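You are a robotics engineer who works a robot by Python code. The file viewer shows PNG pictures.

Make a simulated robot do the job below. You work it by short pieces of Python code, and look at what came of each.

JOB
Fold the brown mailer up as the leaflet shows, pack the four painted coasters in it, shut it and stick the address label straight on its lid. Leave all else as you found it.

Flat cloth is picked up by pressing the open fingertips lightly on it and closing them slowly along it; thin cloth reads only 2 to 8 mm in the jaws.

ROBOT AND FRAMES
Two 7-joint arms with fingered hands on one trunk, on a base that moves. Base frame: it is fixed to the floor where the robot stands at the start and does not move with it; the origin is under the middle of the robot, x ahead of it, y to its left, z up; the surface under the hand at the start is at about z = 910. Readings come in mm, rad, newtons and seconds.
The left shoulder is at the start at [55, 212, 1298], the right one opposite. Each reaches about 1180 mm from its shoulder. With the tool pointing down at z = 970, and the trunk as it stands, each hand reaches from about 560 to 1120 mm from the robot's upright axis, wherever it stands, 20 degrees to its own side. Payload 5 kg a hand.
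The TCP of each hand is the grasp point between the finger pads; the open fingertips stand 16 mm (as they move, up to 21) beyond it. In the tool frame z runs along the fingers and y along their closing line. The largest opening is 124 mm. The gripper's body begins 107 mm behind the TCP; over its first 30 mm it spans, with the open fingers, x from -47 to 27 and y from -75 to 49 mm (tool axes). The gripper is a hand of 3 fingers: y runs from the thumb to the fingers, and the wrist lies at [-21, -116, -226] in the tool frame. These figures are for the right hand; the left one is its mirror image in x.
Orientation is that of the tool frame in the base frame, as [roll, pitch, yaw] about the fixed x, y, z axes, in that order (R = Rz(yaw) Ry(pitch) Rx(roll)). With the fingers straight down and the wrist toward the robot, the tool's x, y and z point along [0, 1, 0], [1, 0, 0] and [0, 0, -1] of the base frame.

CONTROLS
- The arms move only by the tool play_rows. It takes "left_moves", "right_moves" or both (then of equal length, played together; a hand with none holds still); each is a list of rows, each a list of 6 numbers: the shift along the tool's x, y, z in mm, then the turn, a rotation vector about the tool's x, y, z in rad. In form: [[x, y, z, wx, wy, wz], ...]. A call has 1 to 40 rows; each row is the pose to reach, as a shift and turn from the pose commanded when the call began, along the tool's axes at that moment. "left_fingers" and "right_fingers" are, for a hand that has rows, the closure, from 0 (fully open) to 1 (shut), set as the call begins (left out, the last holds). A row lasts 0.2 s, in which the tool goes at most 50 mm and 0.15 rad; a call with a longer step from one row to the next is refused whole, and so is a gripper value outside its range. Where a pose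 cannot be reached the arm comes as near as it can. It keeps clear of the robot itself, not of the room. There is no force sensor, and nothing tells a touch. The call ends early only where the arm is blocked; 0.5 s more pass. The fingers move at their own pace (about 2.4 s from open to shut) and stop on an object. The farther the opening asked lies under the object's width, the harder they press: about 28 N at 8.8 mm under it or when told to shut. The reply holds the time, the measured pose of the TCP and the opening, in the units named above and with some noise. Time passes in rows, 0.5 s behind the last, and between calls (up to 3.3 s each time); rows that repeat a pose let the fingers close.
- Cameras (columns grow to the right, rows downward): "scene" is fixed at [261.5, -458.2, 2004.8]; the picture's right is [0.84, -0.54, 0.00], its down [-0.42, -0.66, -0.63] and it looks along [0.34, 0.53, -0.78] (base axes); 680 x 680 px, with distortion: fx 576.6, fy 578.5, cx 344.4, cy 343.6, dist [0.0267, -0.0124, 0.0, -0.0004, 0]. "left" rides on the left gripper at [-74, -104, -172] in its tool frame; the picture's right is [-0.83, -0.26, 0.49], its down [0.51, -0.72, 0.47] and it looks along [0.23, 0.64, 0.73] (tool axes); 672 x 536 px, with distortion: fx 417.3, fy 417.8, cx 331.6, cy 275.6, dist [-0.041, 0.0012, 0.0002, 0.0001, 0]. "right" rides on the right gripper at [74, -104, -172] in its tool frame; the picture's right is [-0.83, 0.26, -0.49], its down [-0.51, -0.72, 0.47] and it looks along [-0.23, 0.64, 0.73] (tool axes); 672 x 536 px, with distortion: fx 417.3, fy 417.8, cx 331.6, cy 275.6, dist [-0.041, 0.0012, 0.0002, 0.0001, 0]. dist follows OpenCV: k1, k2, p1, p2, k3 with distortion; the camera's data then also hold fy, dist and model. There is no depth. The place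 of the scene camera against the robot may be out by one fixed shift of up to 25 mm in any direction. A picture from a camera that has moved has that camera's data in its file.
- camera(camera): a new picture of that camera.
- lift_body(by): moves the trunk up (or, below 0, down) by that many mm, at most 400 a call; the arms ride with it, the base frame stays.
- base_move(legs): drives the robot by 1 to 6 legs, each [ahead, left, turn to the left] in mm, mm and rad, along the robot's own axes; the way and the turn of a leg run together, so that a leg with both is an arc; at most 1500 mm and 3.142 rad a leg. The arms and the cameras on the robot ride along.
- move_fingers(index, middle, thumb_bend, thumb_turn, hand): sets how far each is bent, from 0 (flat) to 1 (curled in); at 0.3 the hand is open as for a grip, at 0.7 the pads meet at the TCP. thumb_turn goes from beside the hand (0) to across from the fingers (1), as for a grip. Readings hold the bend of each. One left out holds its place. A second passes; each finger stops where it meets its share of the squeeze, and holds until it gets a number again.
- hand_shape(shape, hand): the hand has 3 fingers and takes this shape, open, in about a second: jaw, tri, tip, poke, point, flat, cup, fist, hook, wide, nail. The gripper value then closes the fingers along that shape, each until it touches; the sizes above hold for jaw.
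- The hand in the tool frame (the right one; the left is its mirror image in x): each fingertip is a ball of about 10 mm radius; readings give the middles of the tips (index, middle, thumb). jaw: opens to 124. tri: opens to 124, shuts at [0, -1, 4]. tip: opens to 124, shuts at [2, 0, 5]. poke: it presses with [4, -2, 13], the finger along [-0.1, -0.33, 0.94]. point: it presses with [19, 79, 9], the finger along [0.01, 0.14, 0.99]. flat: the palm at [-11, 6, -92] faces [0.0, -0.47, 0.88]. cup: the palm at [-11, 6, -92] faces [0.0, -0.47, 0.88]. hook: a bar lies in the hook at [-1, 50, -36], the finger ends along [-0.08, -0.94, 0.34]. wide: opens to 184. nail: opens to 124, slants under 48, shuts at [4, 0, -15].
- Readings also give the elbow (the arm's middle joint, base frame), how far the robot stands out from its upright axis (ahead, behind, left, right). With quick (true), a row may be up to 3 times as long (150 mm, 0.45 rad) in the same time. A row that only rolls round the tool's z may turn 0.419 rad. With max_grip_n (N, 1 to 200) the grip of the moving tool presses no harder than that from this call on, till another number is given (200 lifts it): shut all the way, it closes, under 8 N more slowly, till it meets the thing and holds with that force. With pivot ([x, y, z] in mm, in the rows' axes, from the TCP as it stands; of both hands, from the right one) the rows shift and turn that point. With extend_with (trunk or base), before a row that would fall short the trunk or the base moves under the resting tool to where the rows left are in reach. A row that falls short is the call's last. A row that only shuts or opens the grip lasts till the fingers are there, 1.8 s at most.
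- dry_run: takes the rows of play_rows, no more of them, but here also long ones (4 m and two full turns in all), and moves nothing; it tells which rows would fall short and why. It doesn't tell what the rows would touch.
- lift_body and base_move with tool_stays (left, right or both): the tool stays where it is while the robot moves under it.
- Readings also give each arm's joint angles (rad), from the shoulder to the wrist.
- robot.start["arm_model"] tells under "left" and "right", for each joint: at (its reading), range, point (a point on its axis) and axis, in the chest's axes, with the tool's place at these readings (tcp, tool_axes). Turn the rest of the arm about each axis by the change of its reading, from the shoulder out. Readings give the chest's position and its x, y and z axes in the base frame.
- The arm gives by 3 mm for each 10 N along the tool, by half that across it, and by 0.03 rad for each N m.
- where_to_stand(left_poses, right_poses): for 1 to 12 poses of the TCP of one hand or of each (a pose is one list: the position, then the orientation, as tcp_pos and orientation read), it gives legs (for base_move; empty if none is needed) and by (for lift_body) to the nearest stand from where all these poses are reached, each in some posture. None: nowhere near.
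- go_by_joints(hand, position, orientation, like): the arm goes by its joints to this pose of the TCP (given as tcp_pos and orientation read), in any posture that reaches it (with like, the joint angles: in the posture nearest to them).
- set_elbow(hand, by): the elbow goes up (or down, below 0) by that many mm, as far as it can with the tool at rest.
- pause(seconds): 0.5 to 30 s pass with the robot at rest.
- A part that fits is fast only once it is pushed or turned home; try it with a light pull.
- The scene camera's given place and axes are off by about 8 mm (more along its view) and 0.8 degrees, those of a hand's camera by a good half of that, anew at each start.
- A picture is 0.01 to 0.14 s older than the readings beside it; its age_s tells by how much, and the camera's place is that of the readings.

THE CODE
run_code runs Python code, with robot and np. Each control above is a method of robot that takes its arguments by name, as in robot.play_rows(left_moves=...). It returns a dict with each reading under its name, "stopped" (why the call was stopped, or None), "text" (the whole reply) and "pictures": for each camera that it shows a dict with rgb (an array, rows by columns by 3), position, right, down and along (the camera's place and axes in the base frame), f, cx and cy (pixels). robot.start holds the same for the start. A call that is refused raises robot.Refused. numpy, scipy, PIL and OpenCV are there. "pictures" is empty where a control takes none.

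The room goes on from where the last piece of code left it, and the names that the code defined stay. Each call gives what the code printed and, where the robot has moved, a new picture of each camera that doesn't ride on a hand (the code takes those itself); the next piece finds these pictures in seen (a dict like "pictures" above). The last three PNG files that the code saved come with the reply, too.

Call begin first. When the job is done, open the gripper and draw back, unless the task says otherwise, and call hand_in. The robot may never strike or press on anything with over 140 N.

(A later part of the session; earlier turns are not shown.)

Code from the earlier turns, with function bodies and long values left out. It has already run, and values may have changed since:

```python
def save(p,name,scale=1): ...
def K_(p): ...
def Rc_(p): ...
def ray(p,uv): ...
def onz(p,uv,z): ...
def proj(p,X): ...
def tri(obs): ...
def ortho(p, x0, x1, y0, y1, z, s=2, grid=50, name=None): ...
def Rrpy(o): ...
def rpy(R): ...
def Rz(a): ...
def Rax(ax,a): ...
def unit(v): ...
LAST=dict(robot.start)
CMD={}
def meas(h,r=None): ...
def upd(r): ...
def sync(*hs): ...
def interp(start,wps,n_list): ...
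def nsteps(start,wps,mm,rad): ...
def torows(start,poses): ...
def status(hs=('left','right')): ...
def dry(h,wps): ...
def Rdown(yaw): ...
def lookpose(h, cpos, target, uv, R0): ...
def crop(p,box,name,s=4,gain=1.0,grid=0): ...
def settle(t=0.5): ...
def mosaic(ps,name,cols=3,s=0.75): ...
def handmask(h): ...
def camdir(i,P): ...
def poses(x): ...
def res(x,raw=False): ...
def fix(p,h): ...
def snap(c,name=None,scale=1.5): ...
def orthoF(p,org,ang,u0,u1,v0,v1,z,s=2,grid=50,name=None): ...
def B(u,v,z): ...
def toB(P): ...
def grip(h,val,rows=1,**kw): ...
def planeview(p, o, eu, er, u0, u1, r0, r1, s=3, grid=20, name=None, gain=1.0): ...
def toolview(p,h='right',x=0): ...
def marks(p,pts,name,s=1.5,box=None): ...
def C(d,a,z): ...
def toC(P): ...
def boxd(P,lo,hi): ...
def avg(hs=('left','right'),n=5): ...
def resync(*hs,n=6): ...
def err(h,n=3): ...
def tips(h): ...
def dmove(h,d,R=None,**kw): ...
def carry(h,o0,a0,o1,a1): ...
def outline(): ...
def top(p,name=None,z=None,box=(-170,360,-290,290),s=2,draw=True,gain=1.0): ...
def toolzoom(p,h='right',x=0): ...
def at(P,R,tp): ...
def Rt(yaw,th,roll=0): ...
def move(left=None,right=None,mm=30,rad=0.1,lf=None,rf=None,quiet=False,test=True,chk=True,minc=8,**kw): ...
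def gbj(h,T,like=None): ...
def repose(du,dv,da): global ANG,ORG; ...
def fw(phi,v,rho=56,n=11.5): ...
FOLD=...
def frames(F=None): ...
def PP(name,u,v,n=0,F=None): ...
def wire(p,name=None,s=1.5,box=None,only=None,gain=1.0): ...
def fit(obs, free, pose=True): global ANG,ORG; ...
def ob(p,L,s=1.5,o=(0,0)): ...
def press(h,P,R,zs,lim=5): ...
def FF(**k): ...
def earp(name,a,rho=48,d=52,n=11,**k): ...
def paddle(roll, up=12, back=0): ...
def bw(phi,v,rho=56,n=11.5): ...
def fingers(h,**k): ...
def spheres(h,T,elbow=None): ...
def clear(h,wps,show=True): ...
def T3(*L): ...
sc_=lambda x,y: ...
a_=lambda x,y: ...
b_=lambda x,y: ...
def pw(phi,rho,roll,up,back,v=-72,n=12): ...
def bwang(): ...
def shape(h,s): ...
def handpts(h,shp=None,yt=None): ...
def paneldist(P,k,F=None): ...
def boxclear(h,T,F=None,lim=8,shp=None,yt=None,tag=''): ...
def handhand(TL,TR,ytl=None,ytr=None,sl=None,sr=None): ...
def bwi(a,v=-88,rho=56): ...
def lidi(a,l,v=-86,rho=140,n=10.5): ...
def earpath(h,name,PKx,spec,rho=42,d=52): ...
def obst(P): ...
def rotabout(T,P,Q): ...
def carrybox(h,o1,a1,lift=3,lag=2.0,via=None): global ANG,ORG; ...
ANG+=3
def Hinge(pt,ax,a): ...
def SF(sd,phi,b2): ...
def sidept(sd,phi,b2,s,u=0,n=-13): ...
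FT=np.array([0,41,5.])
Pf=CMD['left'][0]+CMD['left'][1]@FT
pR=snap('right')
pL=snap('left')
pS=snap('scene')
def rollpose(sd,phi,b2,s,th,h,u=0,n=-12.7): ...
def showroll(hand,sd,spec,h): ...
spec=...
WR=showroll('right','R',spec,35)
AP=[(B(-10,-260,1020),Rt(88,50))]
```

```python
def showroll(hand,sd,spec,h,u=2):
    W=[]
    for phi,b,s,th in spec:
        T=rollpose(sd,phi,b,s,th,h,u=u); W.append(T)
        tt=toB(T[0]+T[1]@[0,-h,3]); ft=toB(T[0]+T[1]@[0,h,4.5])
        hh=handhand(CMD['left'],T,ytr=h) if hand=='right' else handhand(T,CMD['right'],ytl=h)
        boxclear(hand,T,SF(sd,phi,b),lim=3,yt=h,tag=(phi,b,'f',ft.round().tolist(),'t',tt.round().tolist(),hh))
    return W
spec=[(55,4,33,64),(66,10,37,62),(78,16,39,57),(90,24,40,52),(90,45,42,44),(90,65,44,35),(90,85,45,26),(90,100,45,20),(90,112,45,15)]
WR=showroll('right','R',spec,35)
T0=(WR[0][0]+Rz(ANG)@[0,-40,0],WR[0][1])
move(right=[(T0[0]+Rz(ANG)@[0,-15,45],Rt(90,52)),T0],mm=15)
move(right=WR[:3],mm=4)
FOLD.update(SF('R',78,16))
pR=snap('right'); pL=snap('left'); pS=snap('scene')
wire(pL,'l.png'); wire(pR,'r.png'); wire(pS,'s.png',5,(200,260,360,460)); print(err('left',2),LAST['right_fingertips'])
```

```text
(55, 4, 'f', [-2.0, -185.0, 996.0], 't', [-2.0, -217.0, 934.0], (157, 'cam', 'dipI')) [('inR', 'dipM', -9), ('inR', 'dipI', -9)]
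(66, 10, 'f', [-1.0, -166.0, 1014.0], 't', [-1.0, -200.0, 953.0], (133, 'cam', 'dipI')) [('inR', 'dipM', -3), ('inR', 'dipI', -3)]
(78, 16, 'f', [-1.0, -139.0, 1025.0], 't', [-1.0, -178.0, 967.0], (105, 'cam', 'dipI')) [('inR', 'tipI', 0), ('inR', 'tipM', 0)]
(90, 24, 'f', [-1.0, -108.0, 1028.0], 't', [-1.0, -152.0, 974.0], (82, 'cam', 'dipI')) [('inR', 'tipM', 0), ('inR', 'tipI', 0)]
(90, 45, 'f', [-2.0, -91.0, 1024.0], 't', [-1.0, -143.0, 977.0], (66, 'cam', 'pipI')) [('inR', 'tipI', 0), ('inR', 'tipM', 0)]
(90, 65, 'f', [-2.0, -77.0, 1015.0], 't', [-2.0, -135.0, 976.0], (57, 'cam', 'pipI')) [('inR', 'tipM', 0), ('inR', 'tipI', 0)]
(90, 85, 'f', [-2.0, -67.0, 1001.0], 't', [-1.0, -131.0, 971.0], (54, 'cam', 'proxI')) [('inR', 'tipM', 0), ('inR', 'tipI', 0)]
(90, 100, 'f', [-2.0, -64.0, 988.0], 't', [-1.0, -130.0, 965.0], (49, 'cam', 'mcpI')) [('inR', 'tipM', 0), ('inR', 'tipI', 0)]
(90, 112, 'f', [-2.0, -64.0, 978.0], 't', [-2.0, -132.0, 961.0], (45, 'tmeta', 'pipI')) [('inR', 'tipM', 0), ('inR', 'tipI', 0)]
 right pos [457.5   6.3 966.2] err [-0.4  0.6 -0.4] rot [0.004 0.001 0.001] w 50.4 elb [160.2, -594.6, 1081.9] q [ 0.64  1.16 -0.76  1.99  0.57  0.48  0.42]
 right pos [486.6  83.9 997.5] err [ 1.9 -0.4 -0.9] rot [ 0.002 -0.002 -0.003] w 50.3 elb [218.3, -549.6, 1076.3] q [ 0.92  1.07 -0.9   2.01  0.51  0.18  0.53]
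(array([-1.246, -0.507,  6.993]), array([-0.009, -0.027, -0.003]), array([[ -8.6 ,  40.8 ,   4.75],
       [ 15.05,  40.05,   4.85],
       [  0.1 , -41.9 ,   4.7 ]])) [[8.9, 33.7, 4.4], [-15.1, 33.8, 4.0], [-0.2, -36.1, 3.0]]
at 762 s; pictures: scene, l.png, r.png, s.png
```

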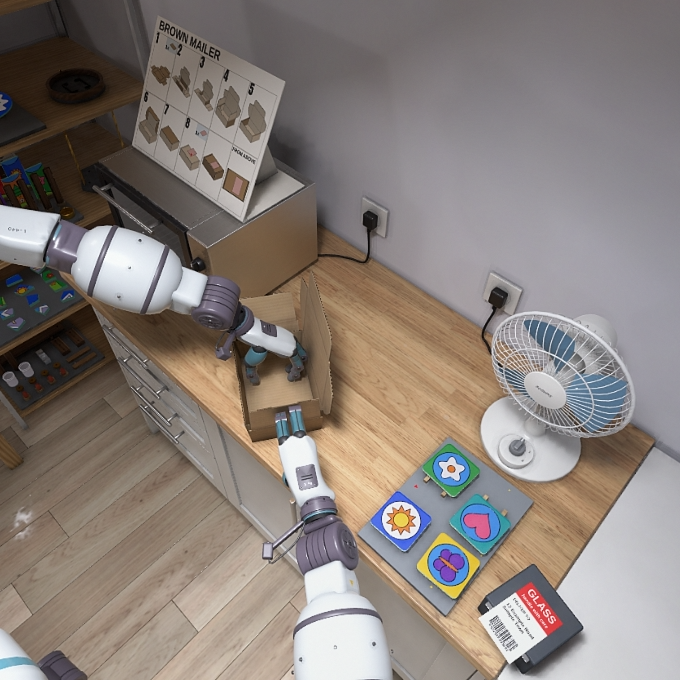

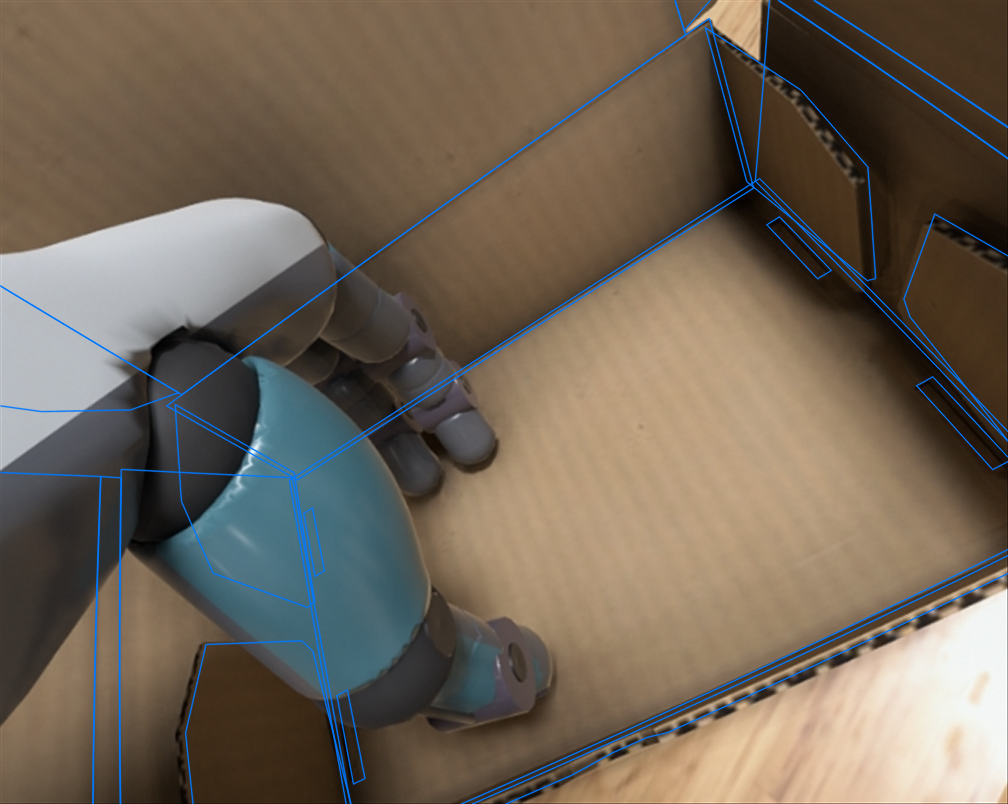

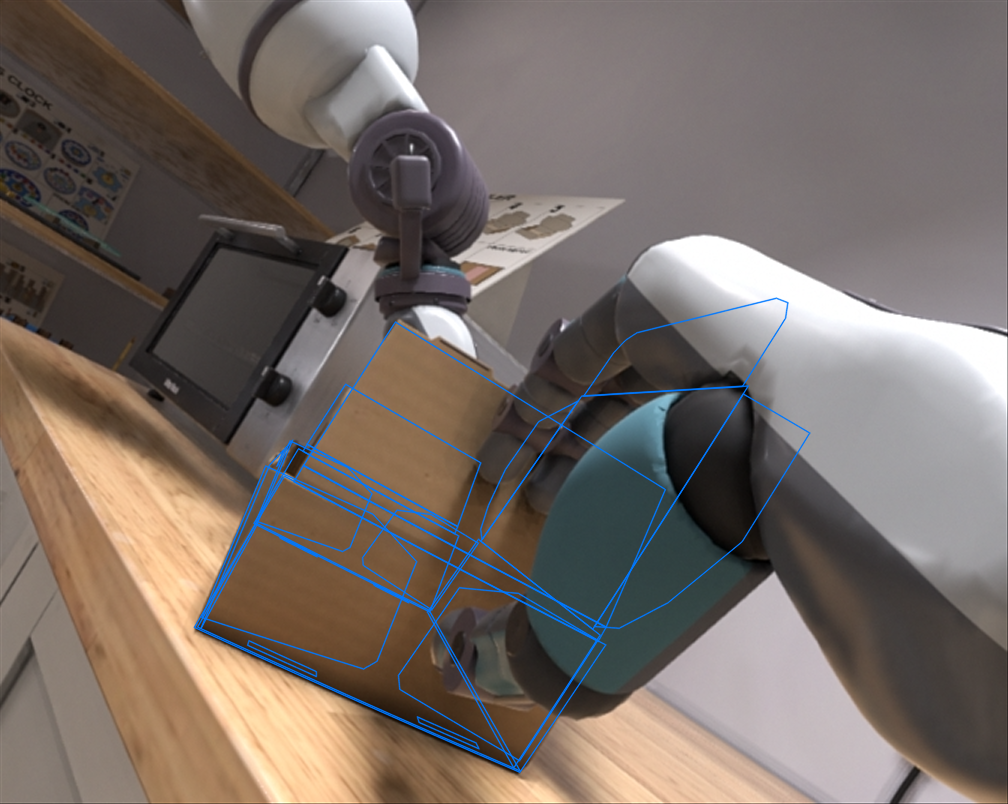

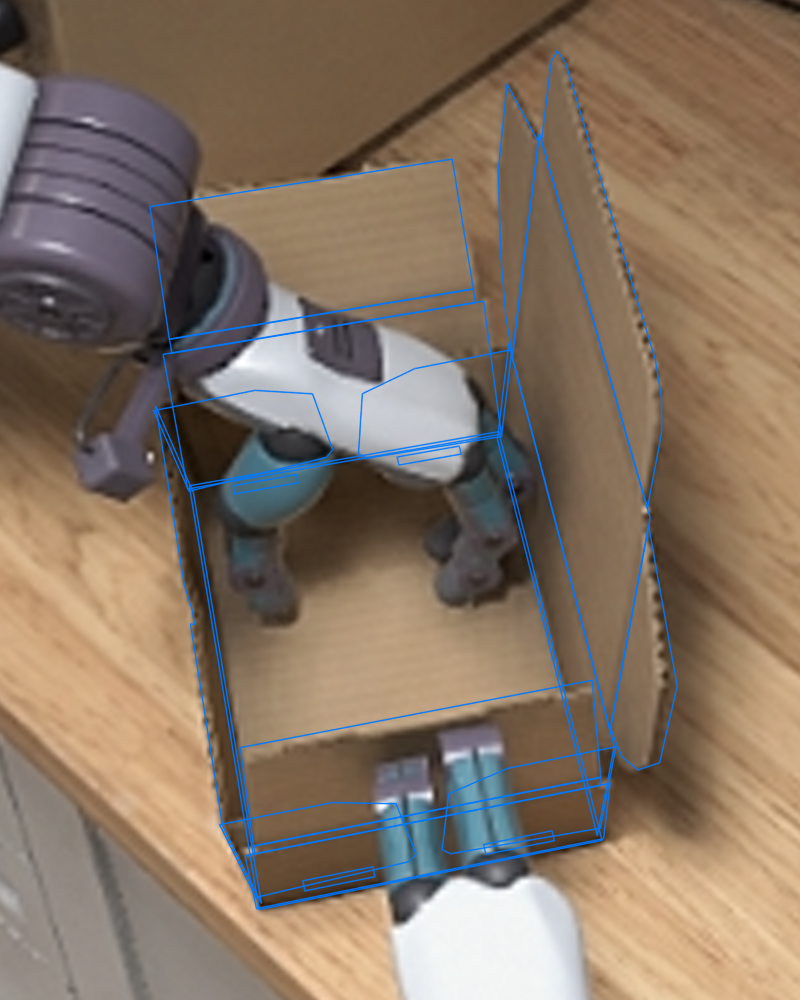

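```python
FOLD['dustR']=10
def look3(box=(200,260,360,460)):
    global pR,pL,pS
    pR=snap('right'); pL=snap('left'); pS=snap('scene')
    wire(pL,'l.png'); wire(pR,'r.png'); wire(pS,'s.png',800/(box[2]-box[0]),box)
move(right=WR[3:6],mm=4)
FOLD.update(SF('R',90,65))
look3(); print(err('left',2),LAST['right_fingertips'])
```

```text
right pos [501.7 136.3 998.9] err [-0.3  1.1  0.4] rot [ 0.003  0.003 -0.004] w 50.6 elb [319.1, -498.3, 1197.3] q [ 1.63  1.04 -1.54  2.01  0.71 -0.18  0.62]
(array([-1.346, -0.607,  6.843]), array([-0.006, -0.027, -0.005]), array([[ -7.8,  40.5,   4.7],
       [ 15. ,  41. ,   4.4],
       [  0.1, -41.9,   4.7]])) [[8.0, 33.6, 5.2], [-16.4, 33.9, 5.0], [-0.2, -36.1, 3.0]]
at 767 s; pictures: scene, l.png, r.png, s.png
```

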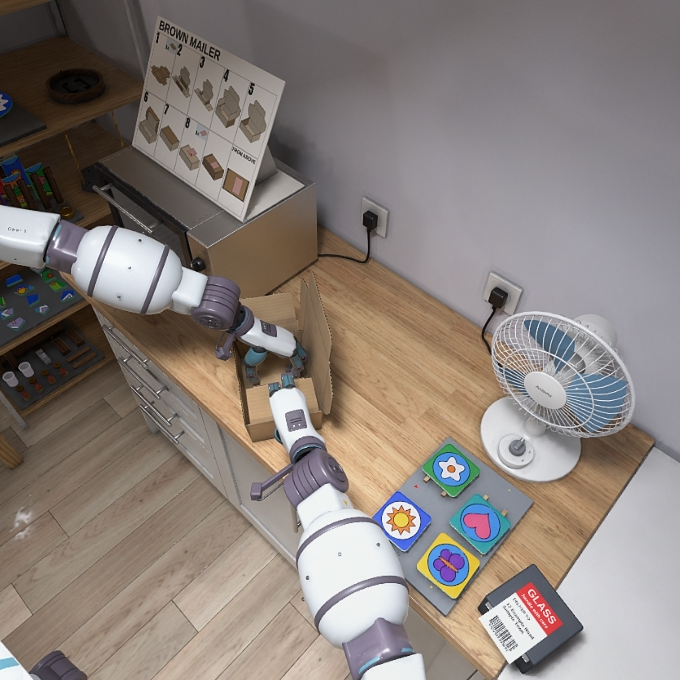

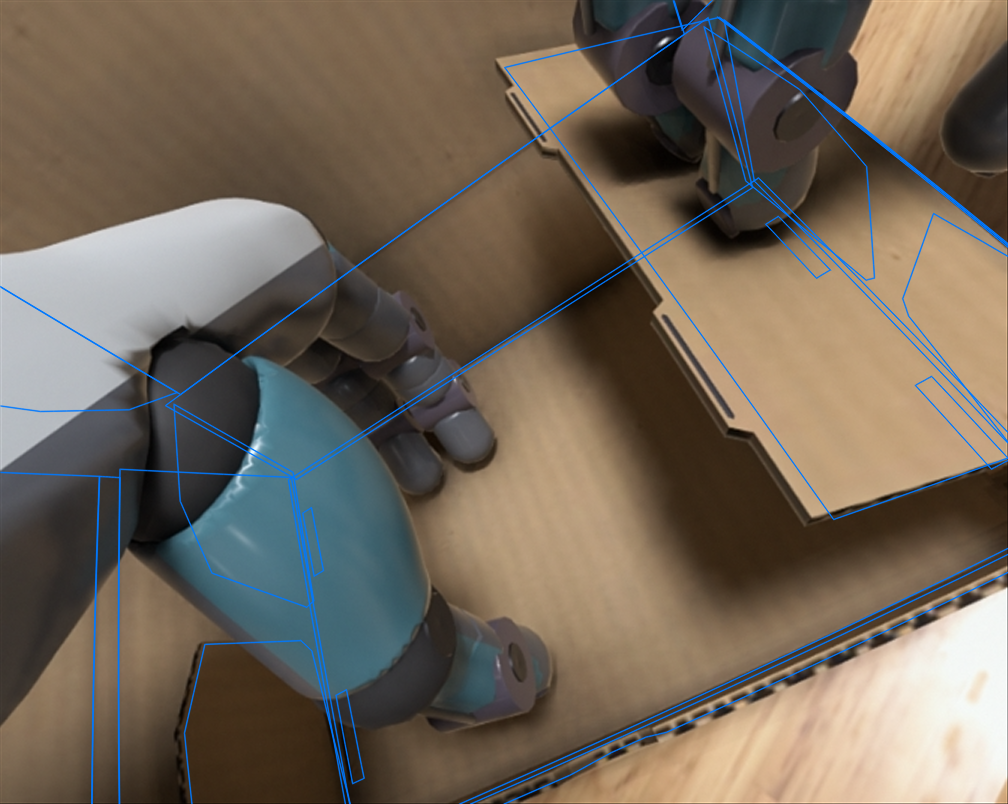

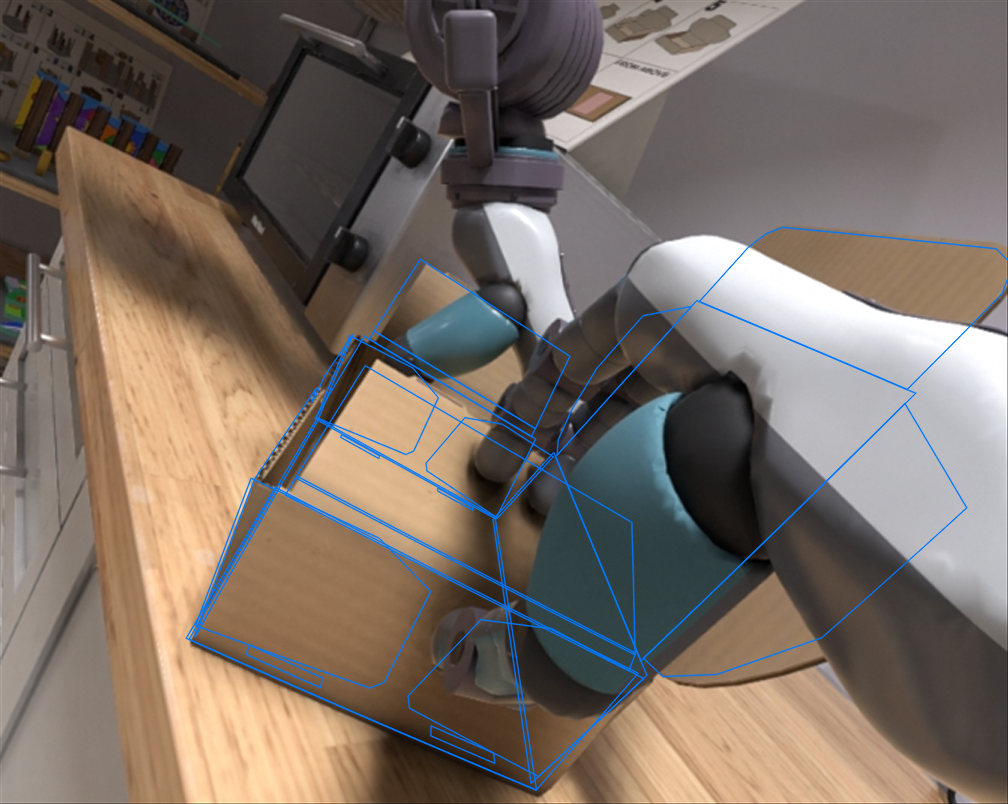

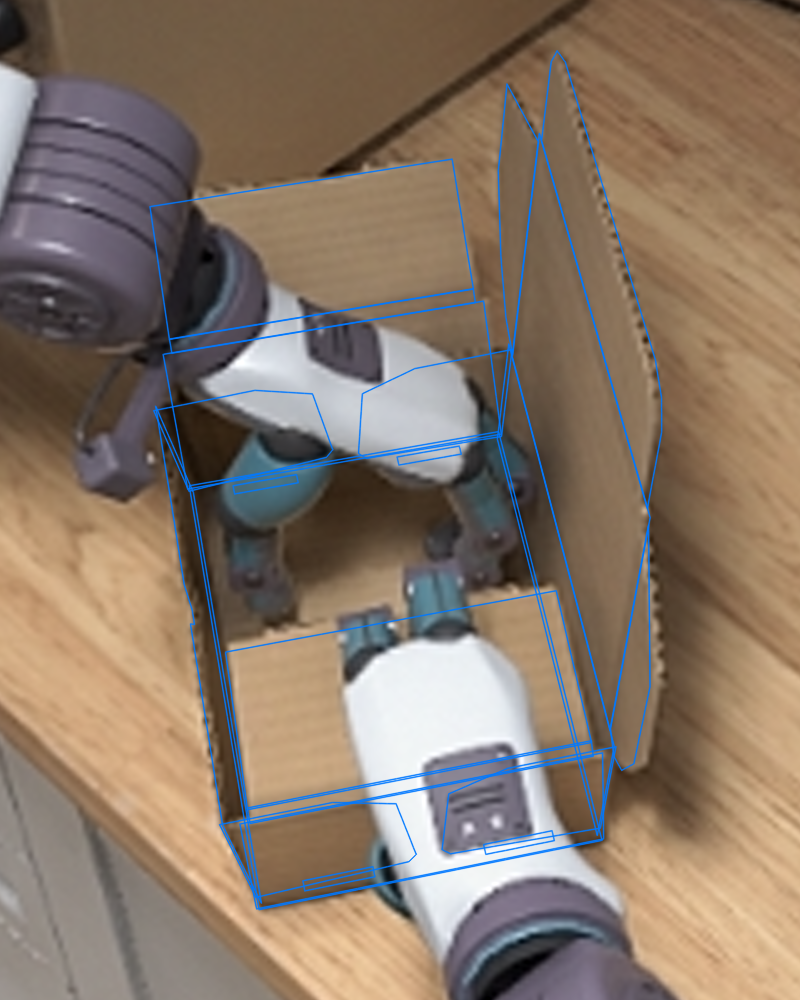

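```python
move(right=WR[6:],mm=3)
FOLD.update(SF('R',90,112))
look3(); print(err('left',2),LAST['right_fingertips'])
```

```text
right pos [506.3 144.7 972.3] err [ 1.3  0.7 -0.7] rot [ 0.005 -0.005 -0.007] w 49.9 elb [370.3, -433.7, 1293.4] q [ 2.02  0.89 -1.92  1.94  1.11 -0.39  0.45]
(array([-1.396, -0.457,  6.543]), array([-0.008, -0.027, -0.004]), array([[ -7.8,  40.5,   4.7],
       [ 15.9,  40.9,   5.3],
       [  0.1, -41.9,   4.7]])) [[8.0, 33.6, 5.2], [-14.8, 34.6, 4.5], [-0.2, -36.1, 3.0]]
at 771 s; pictures: scene, l.png, r.png, s.png
```

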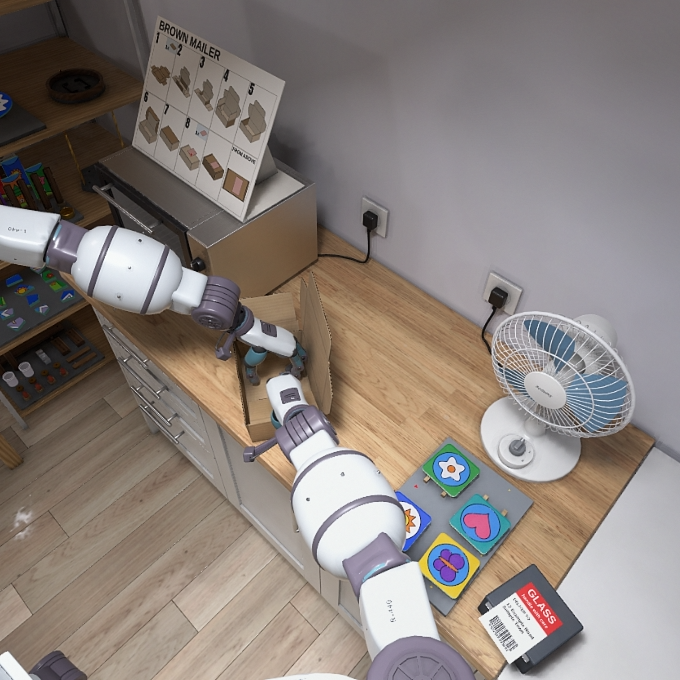

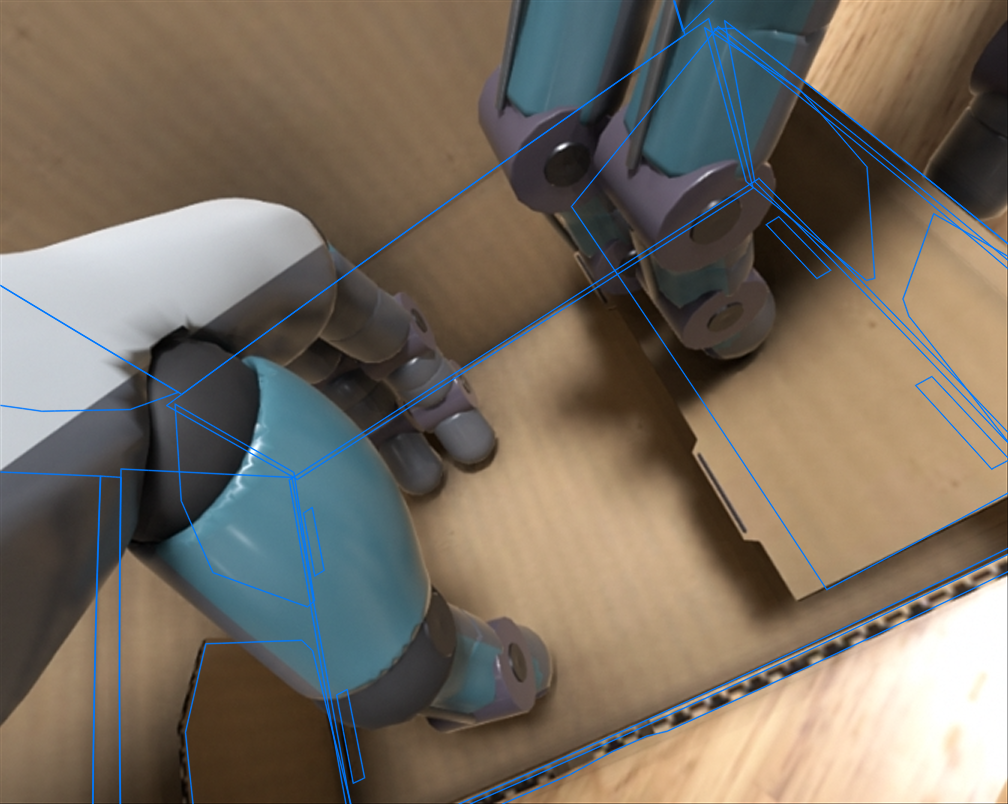

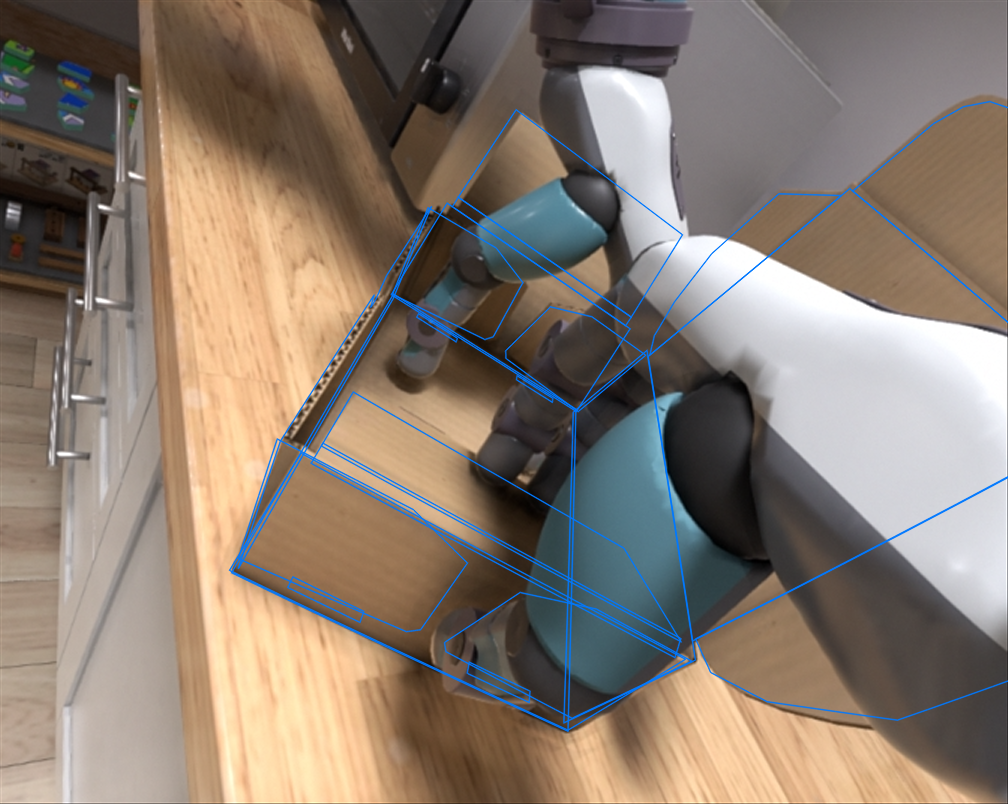

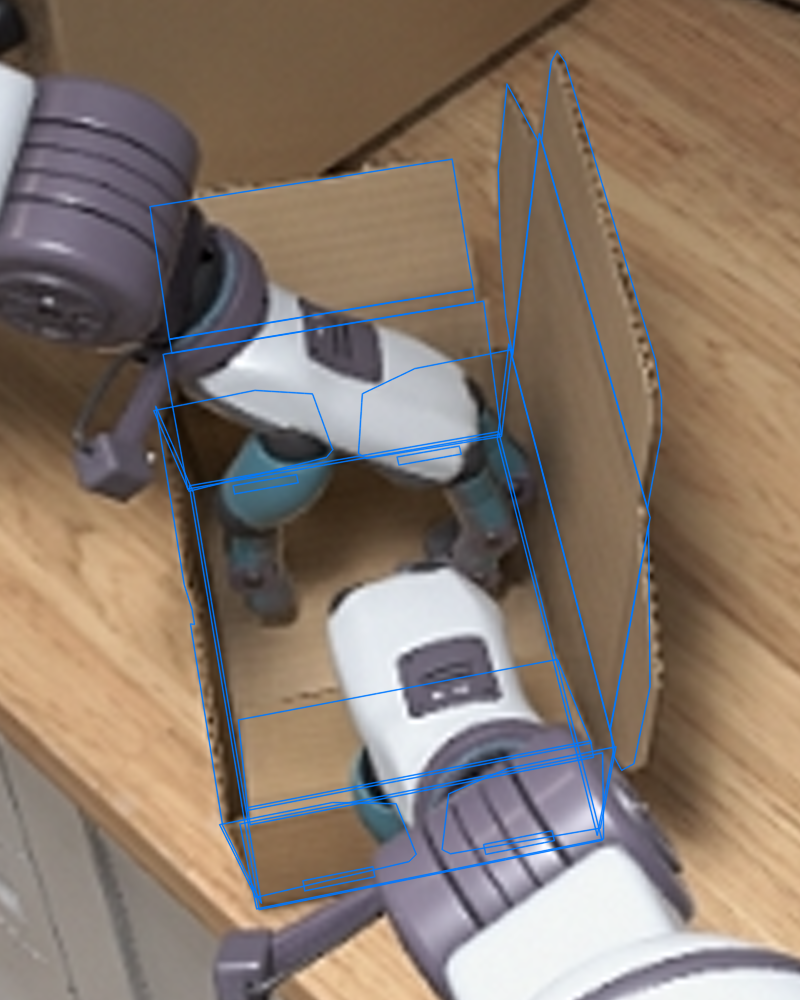

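```python
def rollstep(hand,sd,b2,th,s=45,wt=129.0):
    f=toB(sidept(sd,90,b2,s,0,-12.7)); h=(wt-abs(f[1]))/(2*np.cos(np.radians(th)))
    c=1-(h-10)/62; T=rollpose(sd,90,b2,s,th,h,u=2)
    move(**{hand:[T],hand[0]+'f':float(c)},mm=3,quiet=True,chk=False)
    FOLD.update(SF(sd,90,b2))
    print(b2,'h',round(h,1),'c',round(c,3),toB(T[0]).round(1),(meas(hand)[0]-T[0]).round(1),LAST[hand+'_fingertips'],LAST[hand+'_gripper_width'])
for b2,th in [(126,10),(140,6),(153,3)]: rollstep('right','R',b2,th)
look3()
```

```text
126 h 31.9 c 0.647 [ -1.5 -98.4 965. ] [ 0.1 -0.6 -0.5] [[7.1, 32.3, 4.2], [-15.1, 31.8, 5.1], [0.3, -31.7, 3.1]] 44.6
140 h 29.0 c 0.693 [  -1.5 -100.6  956.8] [0.7 0.4 1.2] [[8.4, 28.7, 5.0], [-14.9, 29.0, 5.4], [-0.2, -28.9, 3.0]] 39.1
153 h 25.5 c 0.751 [  -1.5 -103.8  950. ] [1.  0.2 0.8] [[8.7, 24.6, 4.9], [-15.2, 24.1, 5.3], [1.0, -23.2, 3.0]] 31.5
at 774 s; pictures: scene, l.png, r.png, s.png
```

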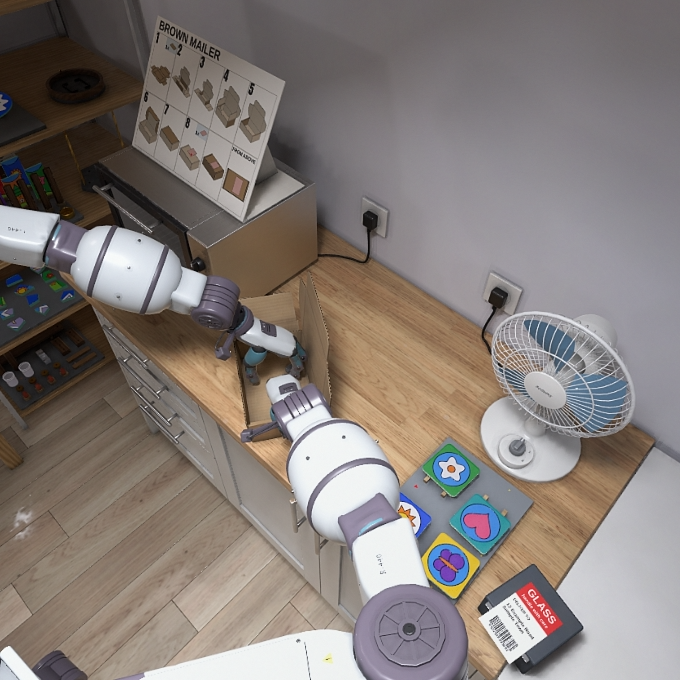

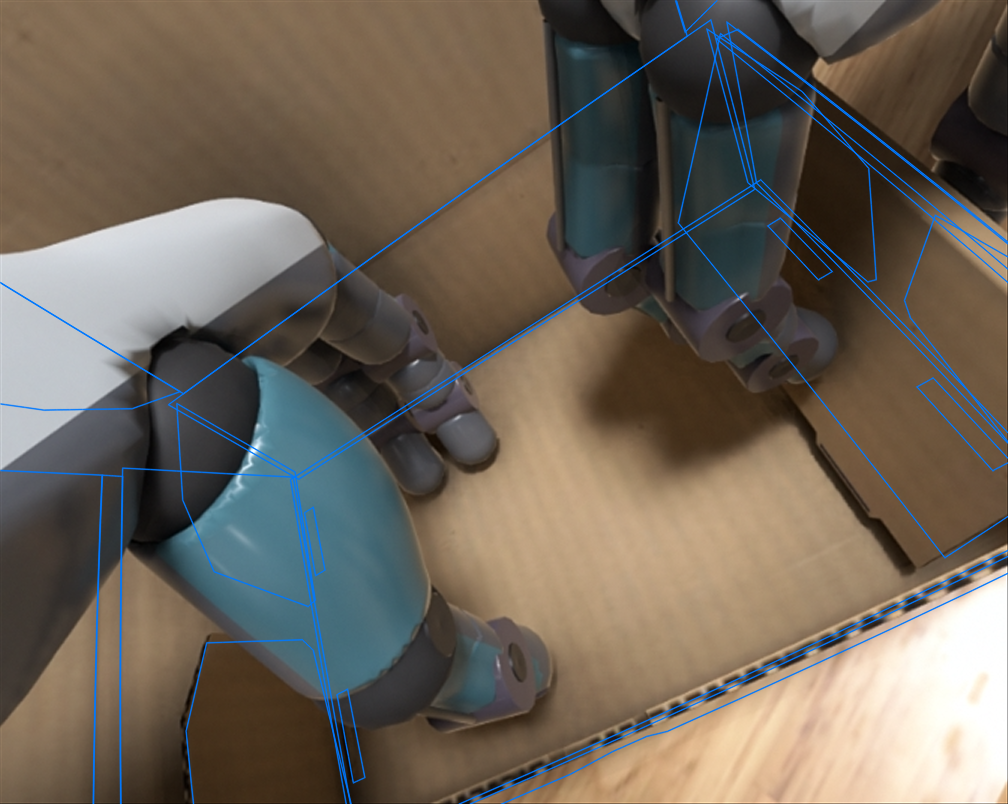

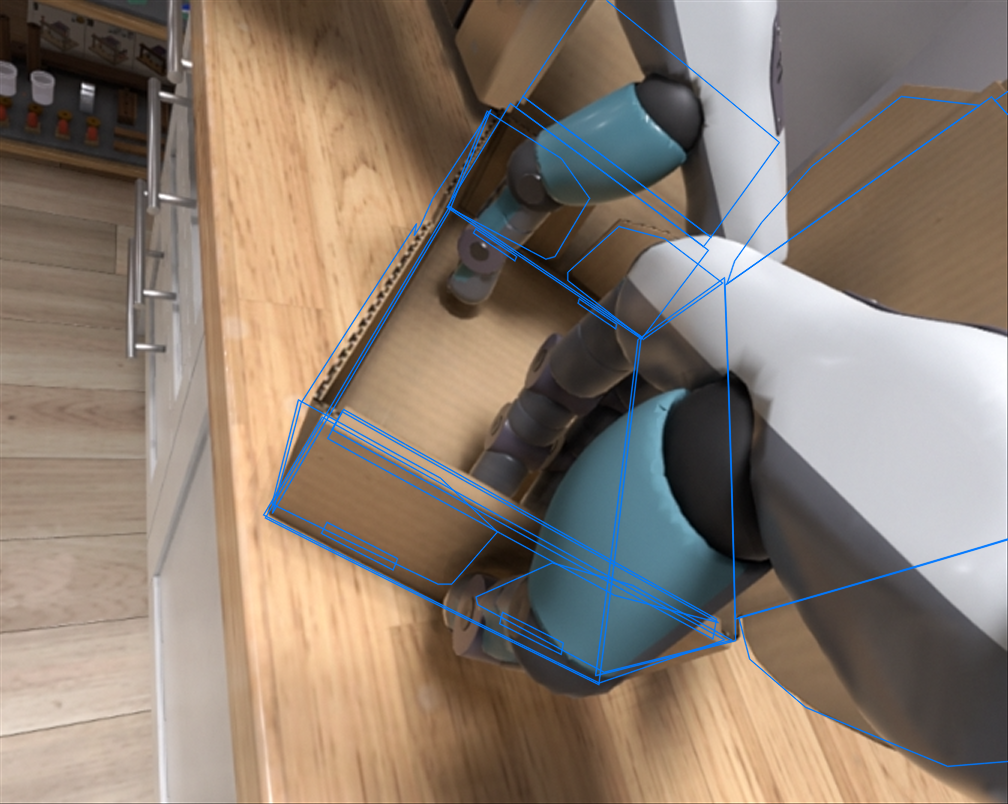

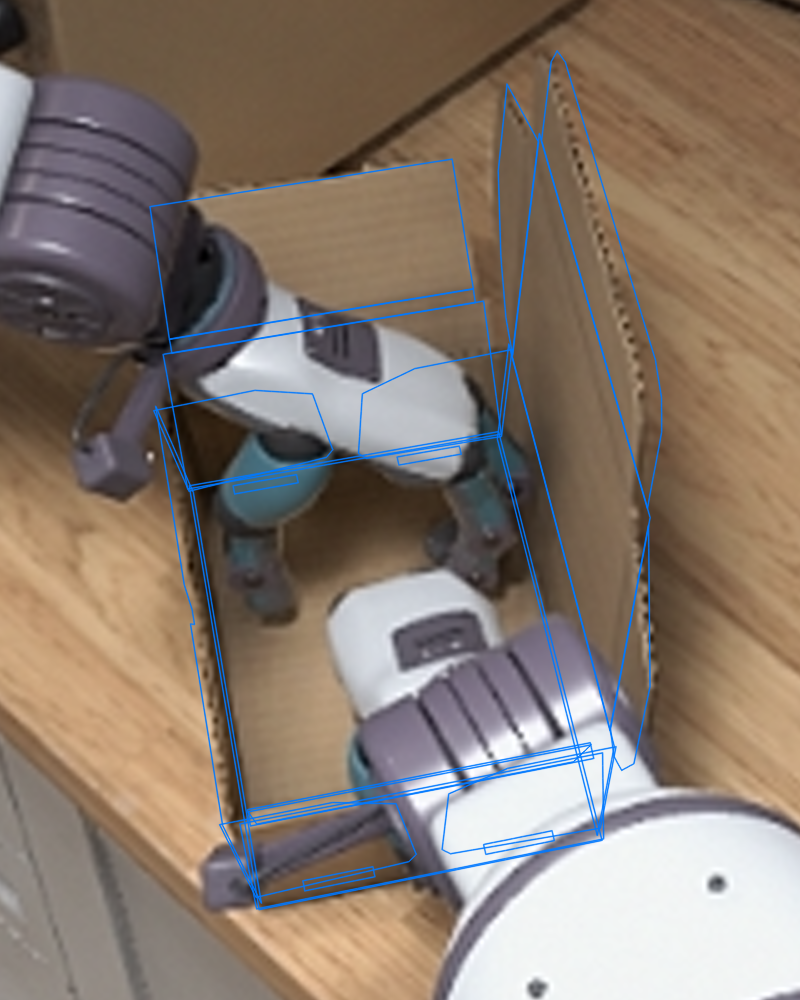

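```python
move(left=[at(Pf,Rt(0,-2),FT)],mm=3,rad=0.03,chk=False)
FOLD.update(back=88,front=86)
pL=snap('left'); crop(pL,(400,140,672,400),'l.png',3.5,1.5)
pR=snap('right'); crop(pR,(140,220,400,440),'r.png',3.5,1.2); print(LAST['right_fingertips'],LAST['right_gripper_width'])
```

```text
left pos [545.3 270.  928.9] err [-0.6 -1.2  6.5] rot [-0.009 -0.02  -0.004] w 62.4 elb [108.4, 539.6, 1343.6] q [ 2.15  0.57 -2.12  1.64  1.34 -0.54  0.57]
[[8.9, 26.0, 5.2], [-15.8, 24.9, 4.8], [-0.3, -27.3, 3.5]] 30.9
at 775 s; pictures: scene, l.png, r.png
```

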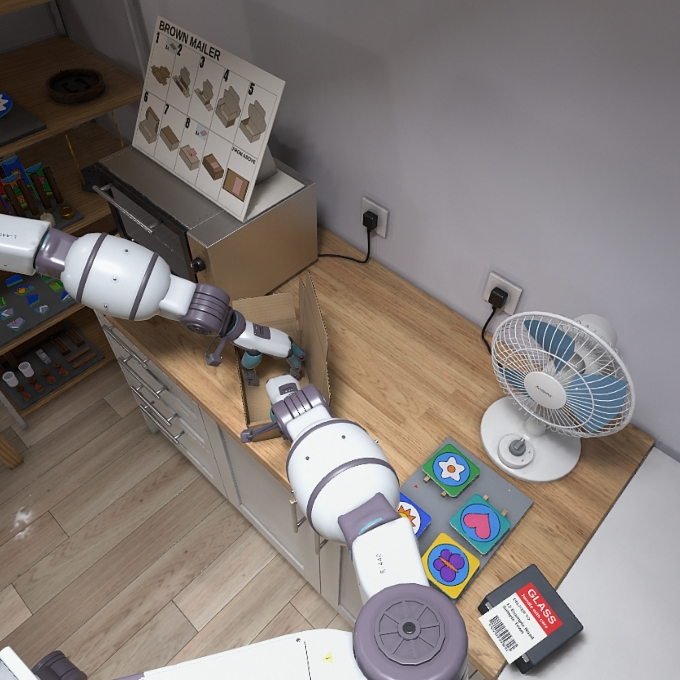

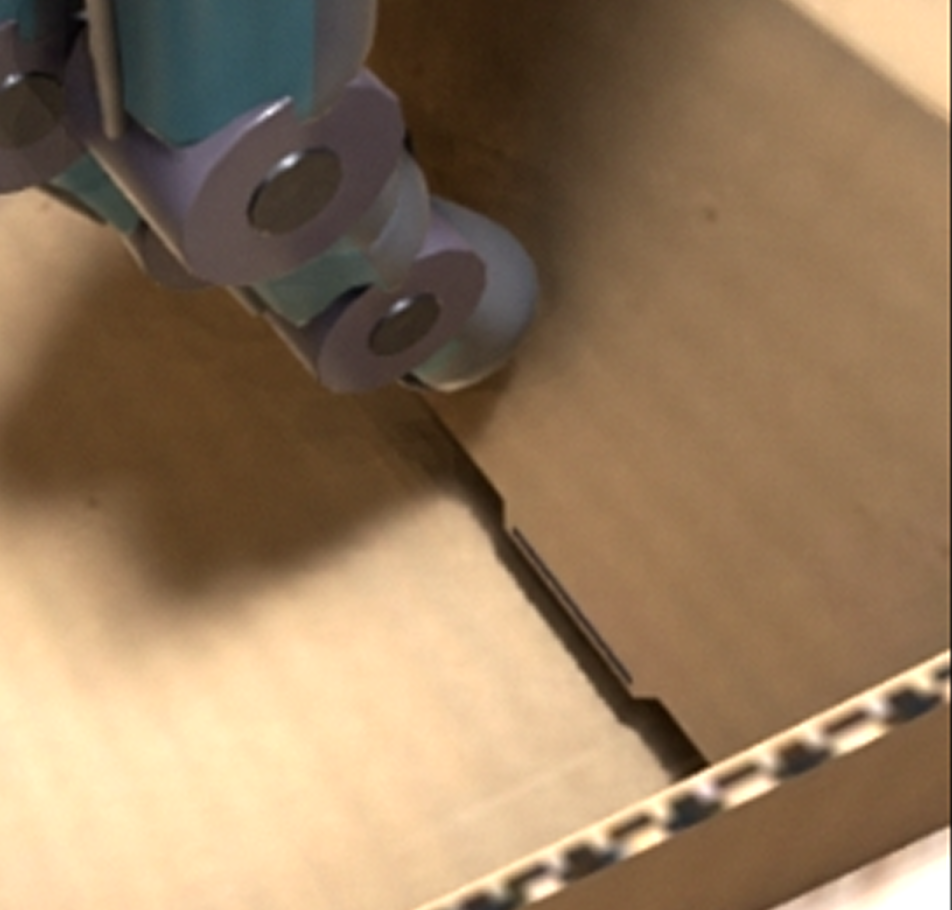

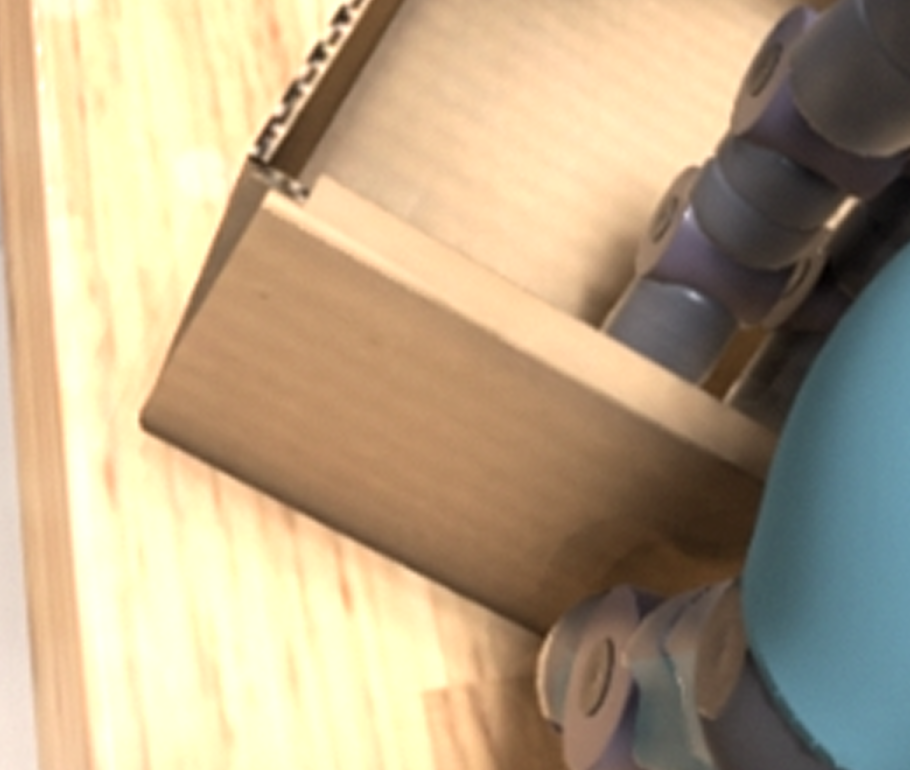

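```python
rollstep('right','R',164,0,s=47)
pL=snap('left'); crop(pL,(400,140,672,400),'l0.png',3.5,1.5)
rollstep('right','R',174,0,s=48)
pL=snap('left'); crop(pL,(400,140,672,400),'l.png',3.5,1.5)
pR=snap('right'); crop(pR,(140,220,400,440),'r.png',3.5,1.0); print(LAST['right_fingertips'],LAST['right_gripper_width'])
```

```text
164 h 22.1 c 0.804 [  -1.5 -106.9  943.6] [ 1.5  1.8 -0.7] [[8.5, 20.6, 4.0], [-15.5, 22.0, 5.4], [-0.4, -18.8, 1.3]] 25.9
174 h 18.4 c 0.865 [  -1.5 -110.6  938.5] [2.7 3.9 4.5] [[9.0, 21.0, 5.3], [-15.4, 21.2, 4.4], [0.7, -16.6, 1.9]] 23.1
[[9.0, 21.0, 5.3], [-15.4, 21.2, 4.4], [0.7, -16.6, 1.9]] 23.1
at 777 s; pictures: scene, l0.png, l.png, r.png
```

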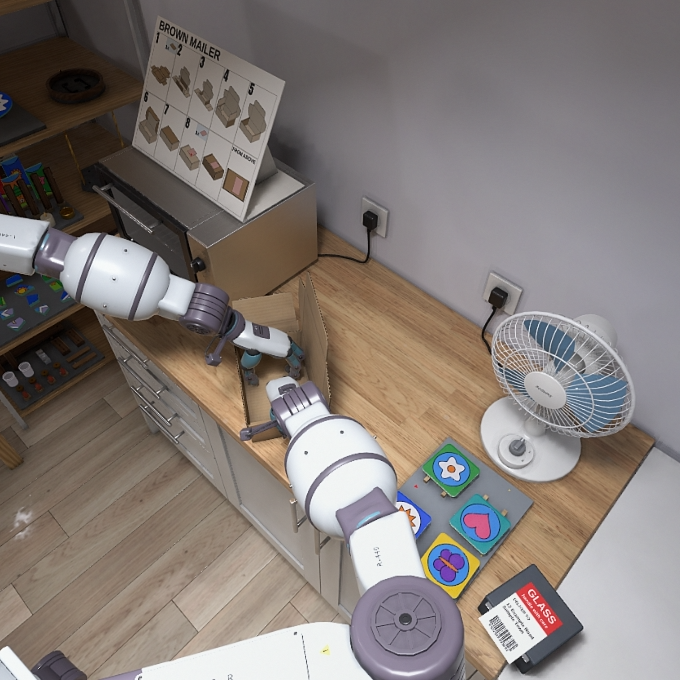

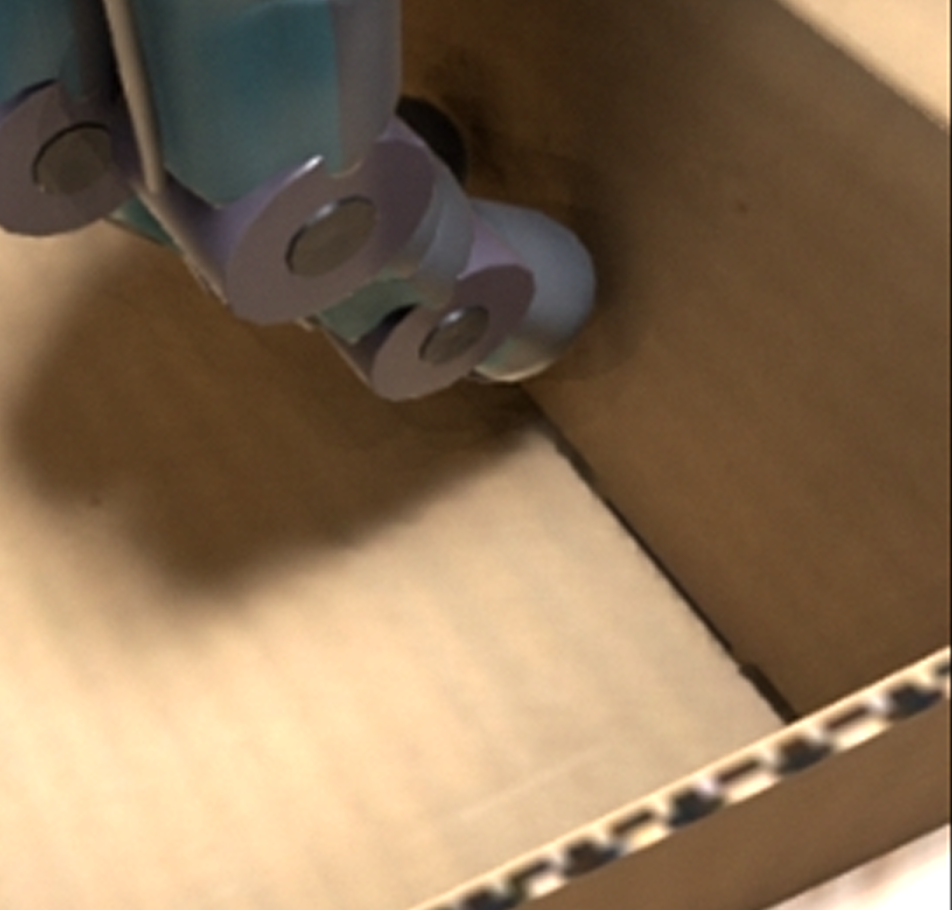

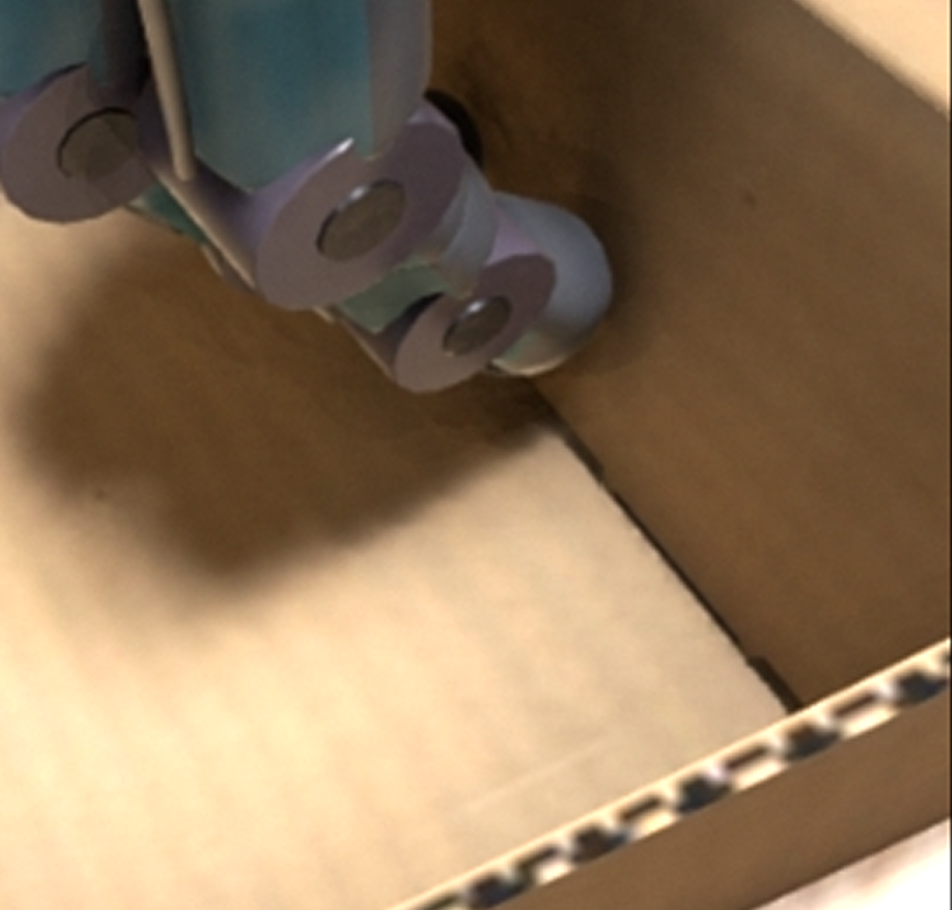

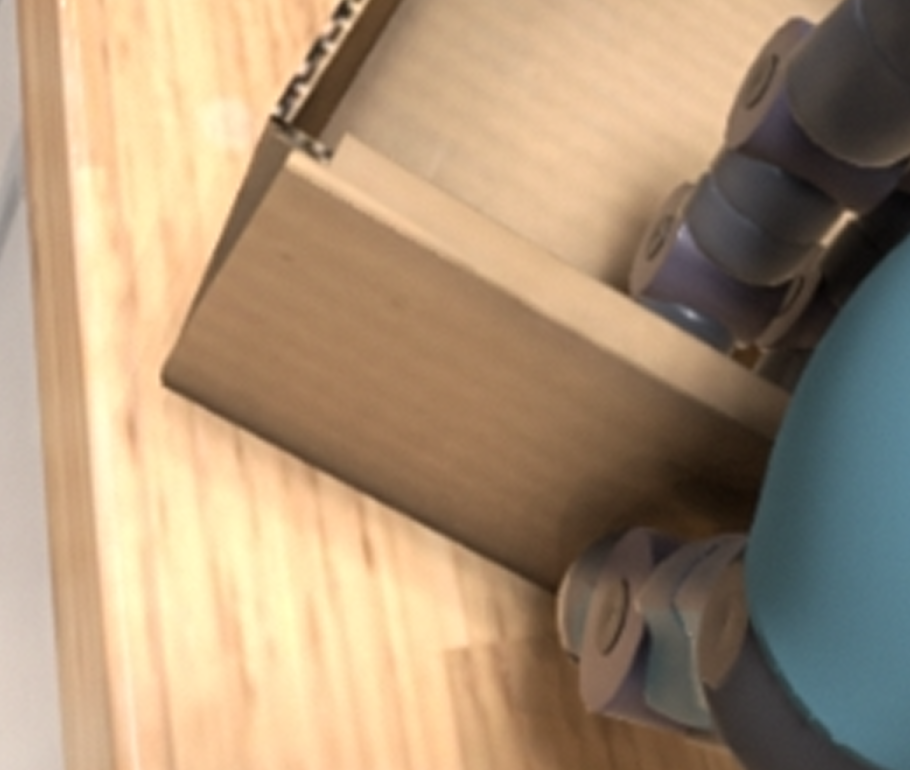

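```python
T=(B(-1.5,-110,945),Rt(90,0))
move(right=[T],mm=3,chk=False)
print(LAST['right_fingertips'],LAST['right_gripper_width'])
grip('right',1.0,rows=6,max_grip_n=25)
status(['right'])
pL=snap('left'); crop(pL,(400,140,672,400),'l.png',3.5,1.5)
pR=snap('right'); crop(pR,(140,220,400,440),'r.png',3.5,1.0)
```

```text
right pos [502.9 134.6 944.8] err [ 1.6  1.4 -0.2] rot [ 0.004 -0.001 -0.002] w 21.5 elb [387.3, -387.9, 1321.4] q [ 2.1   0.78 -2.01  1.87  1.37 -0.58  0.31]
[[8.7, 20.3, 5.4], [-15.3, 20.6, 4.2], [0.8, -17.5, 3.9]] 21.5
grip 1.0 [[7.1, 14.9, 4.3], [-15.2, 16.1, 2.3], [-0.1, -16.1, 2.0]] [0.68, 0.67, 0.65, 1.0] 17.4 None
right pos [503.5 132.4 943. ] err [ 2.2 -0.8 -2. ] rot [ 0.002 -0.001 -0.001] w 17.4 elb [387.3, -387.9, 1321.4] q [ 2.1   0.78 -2.01  1.87  1.37 -0.59  0.31]
at 781 s; pictures: scene, l.png, r.png
```

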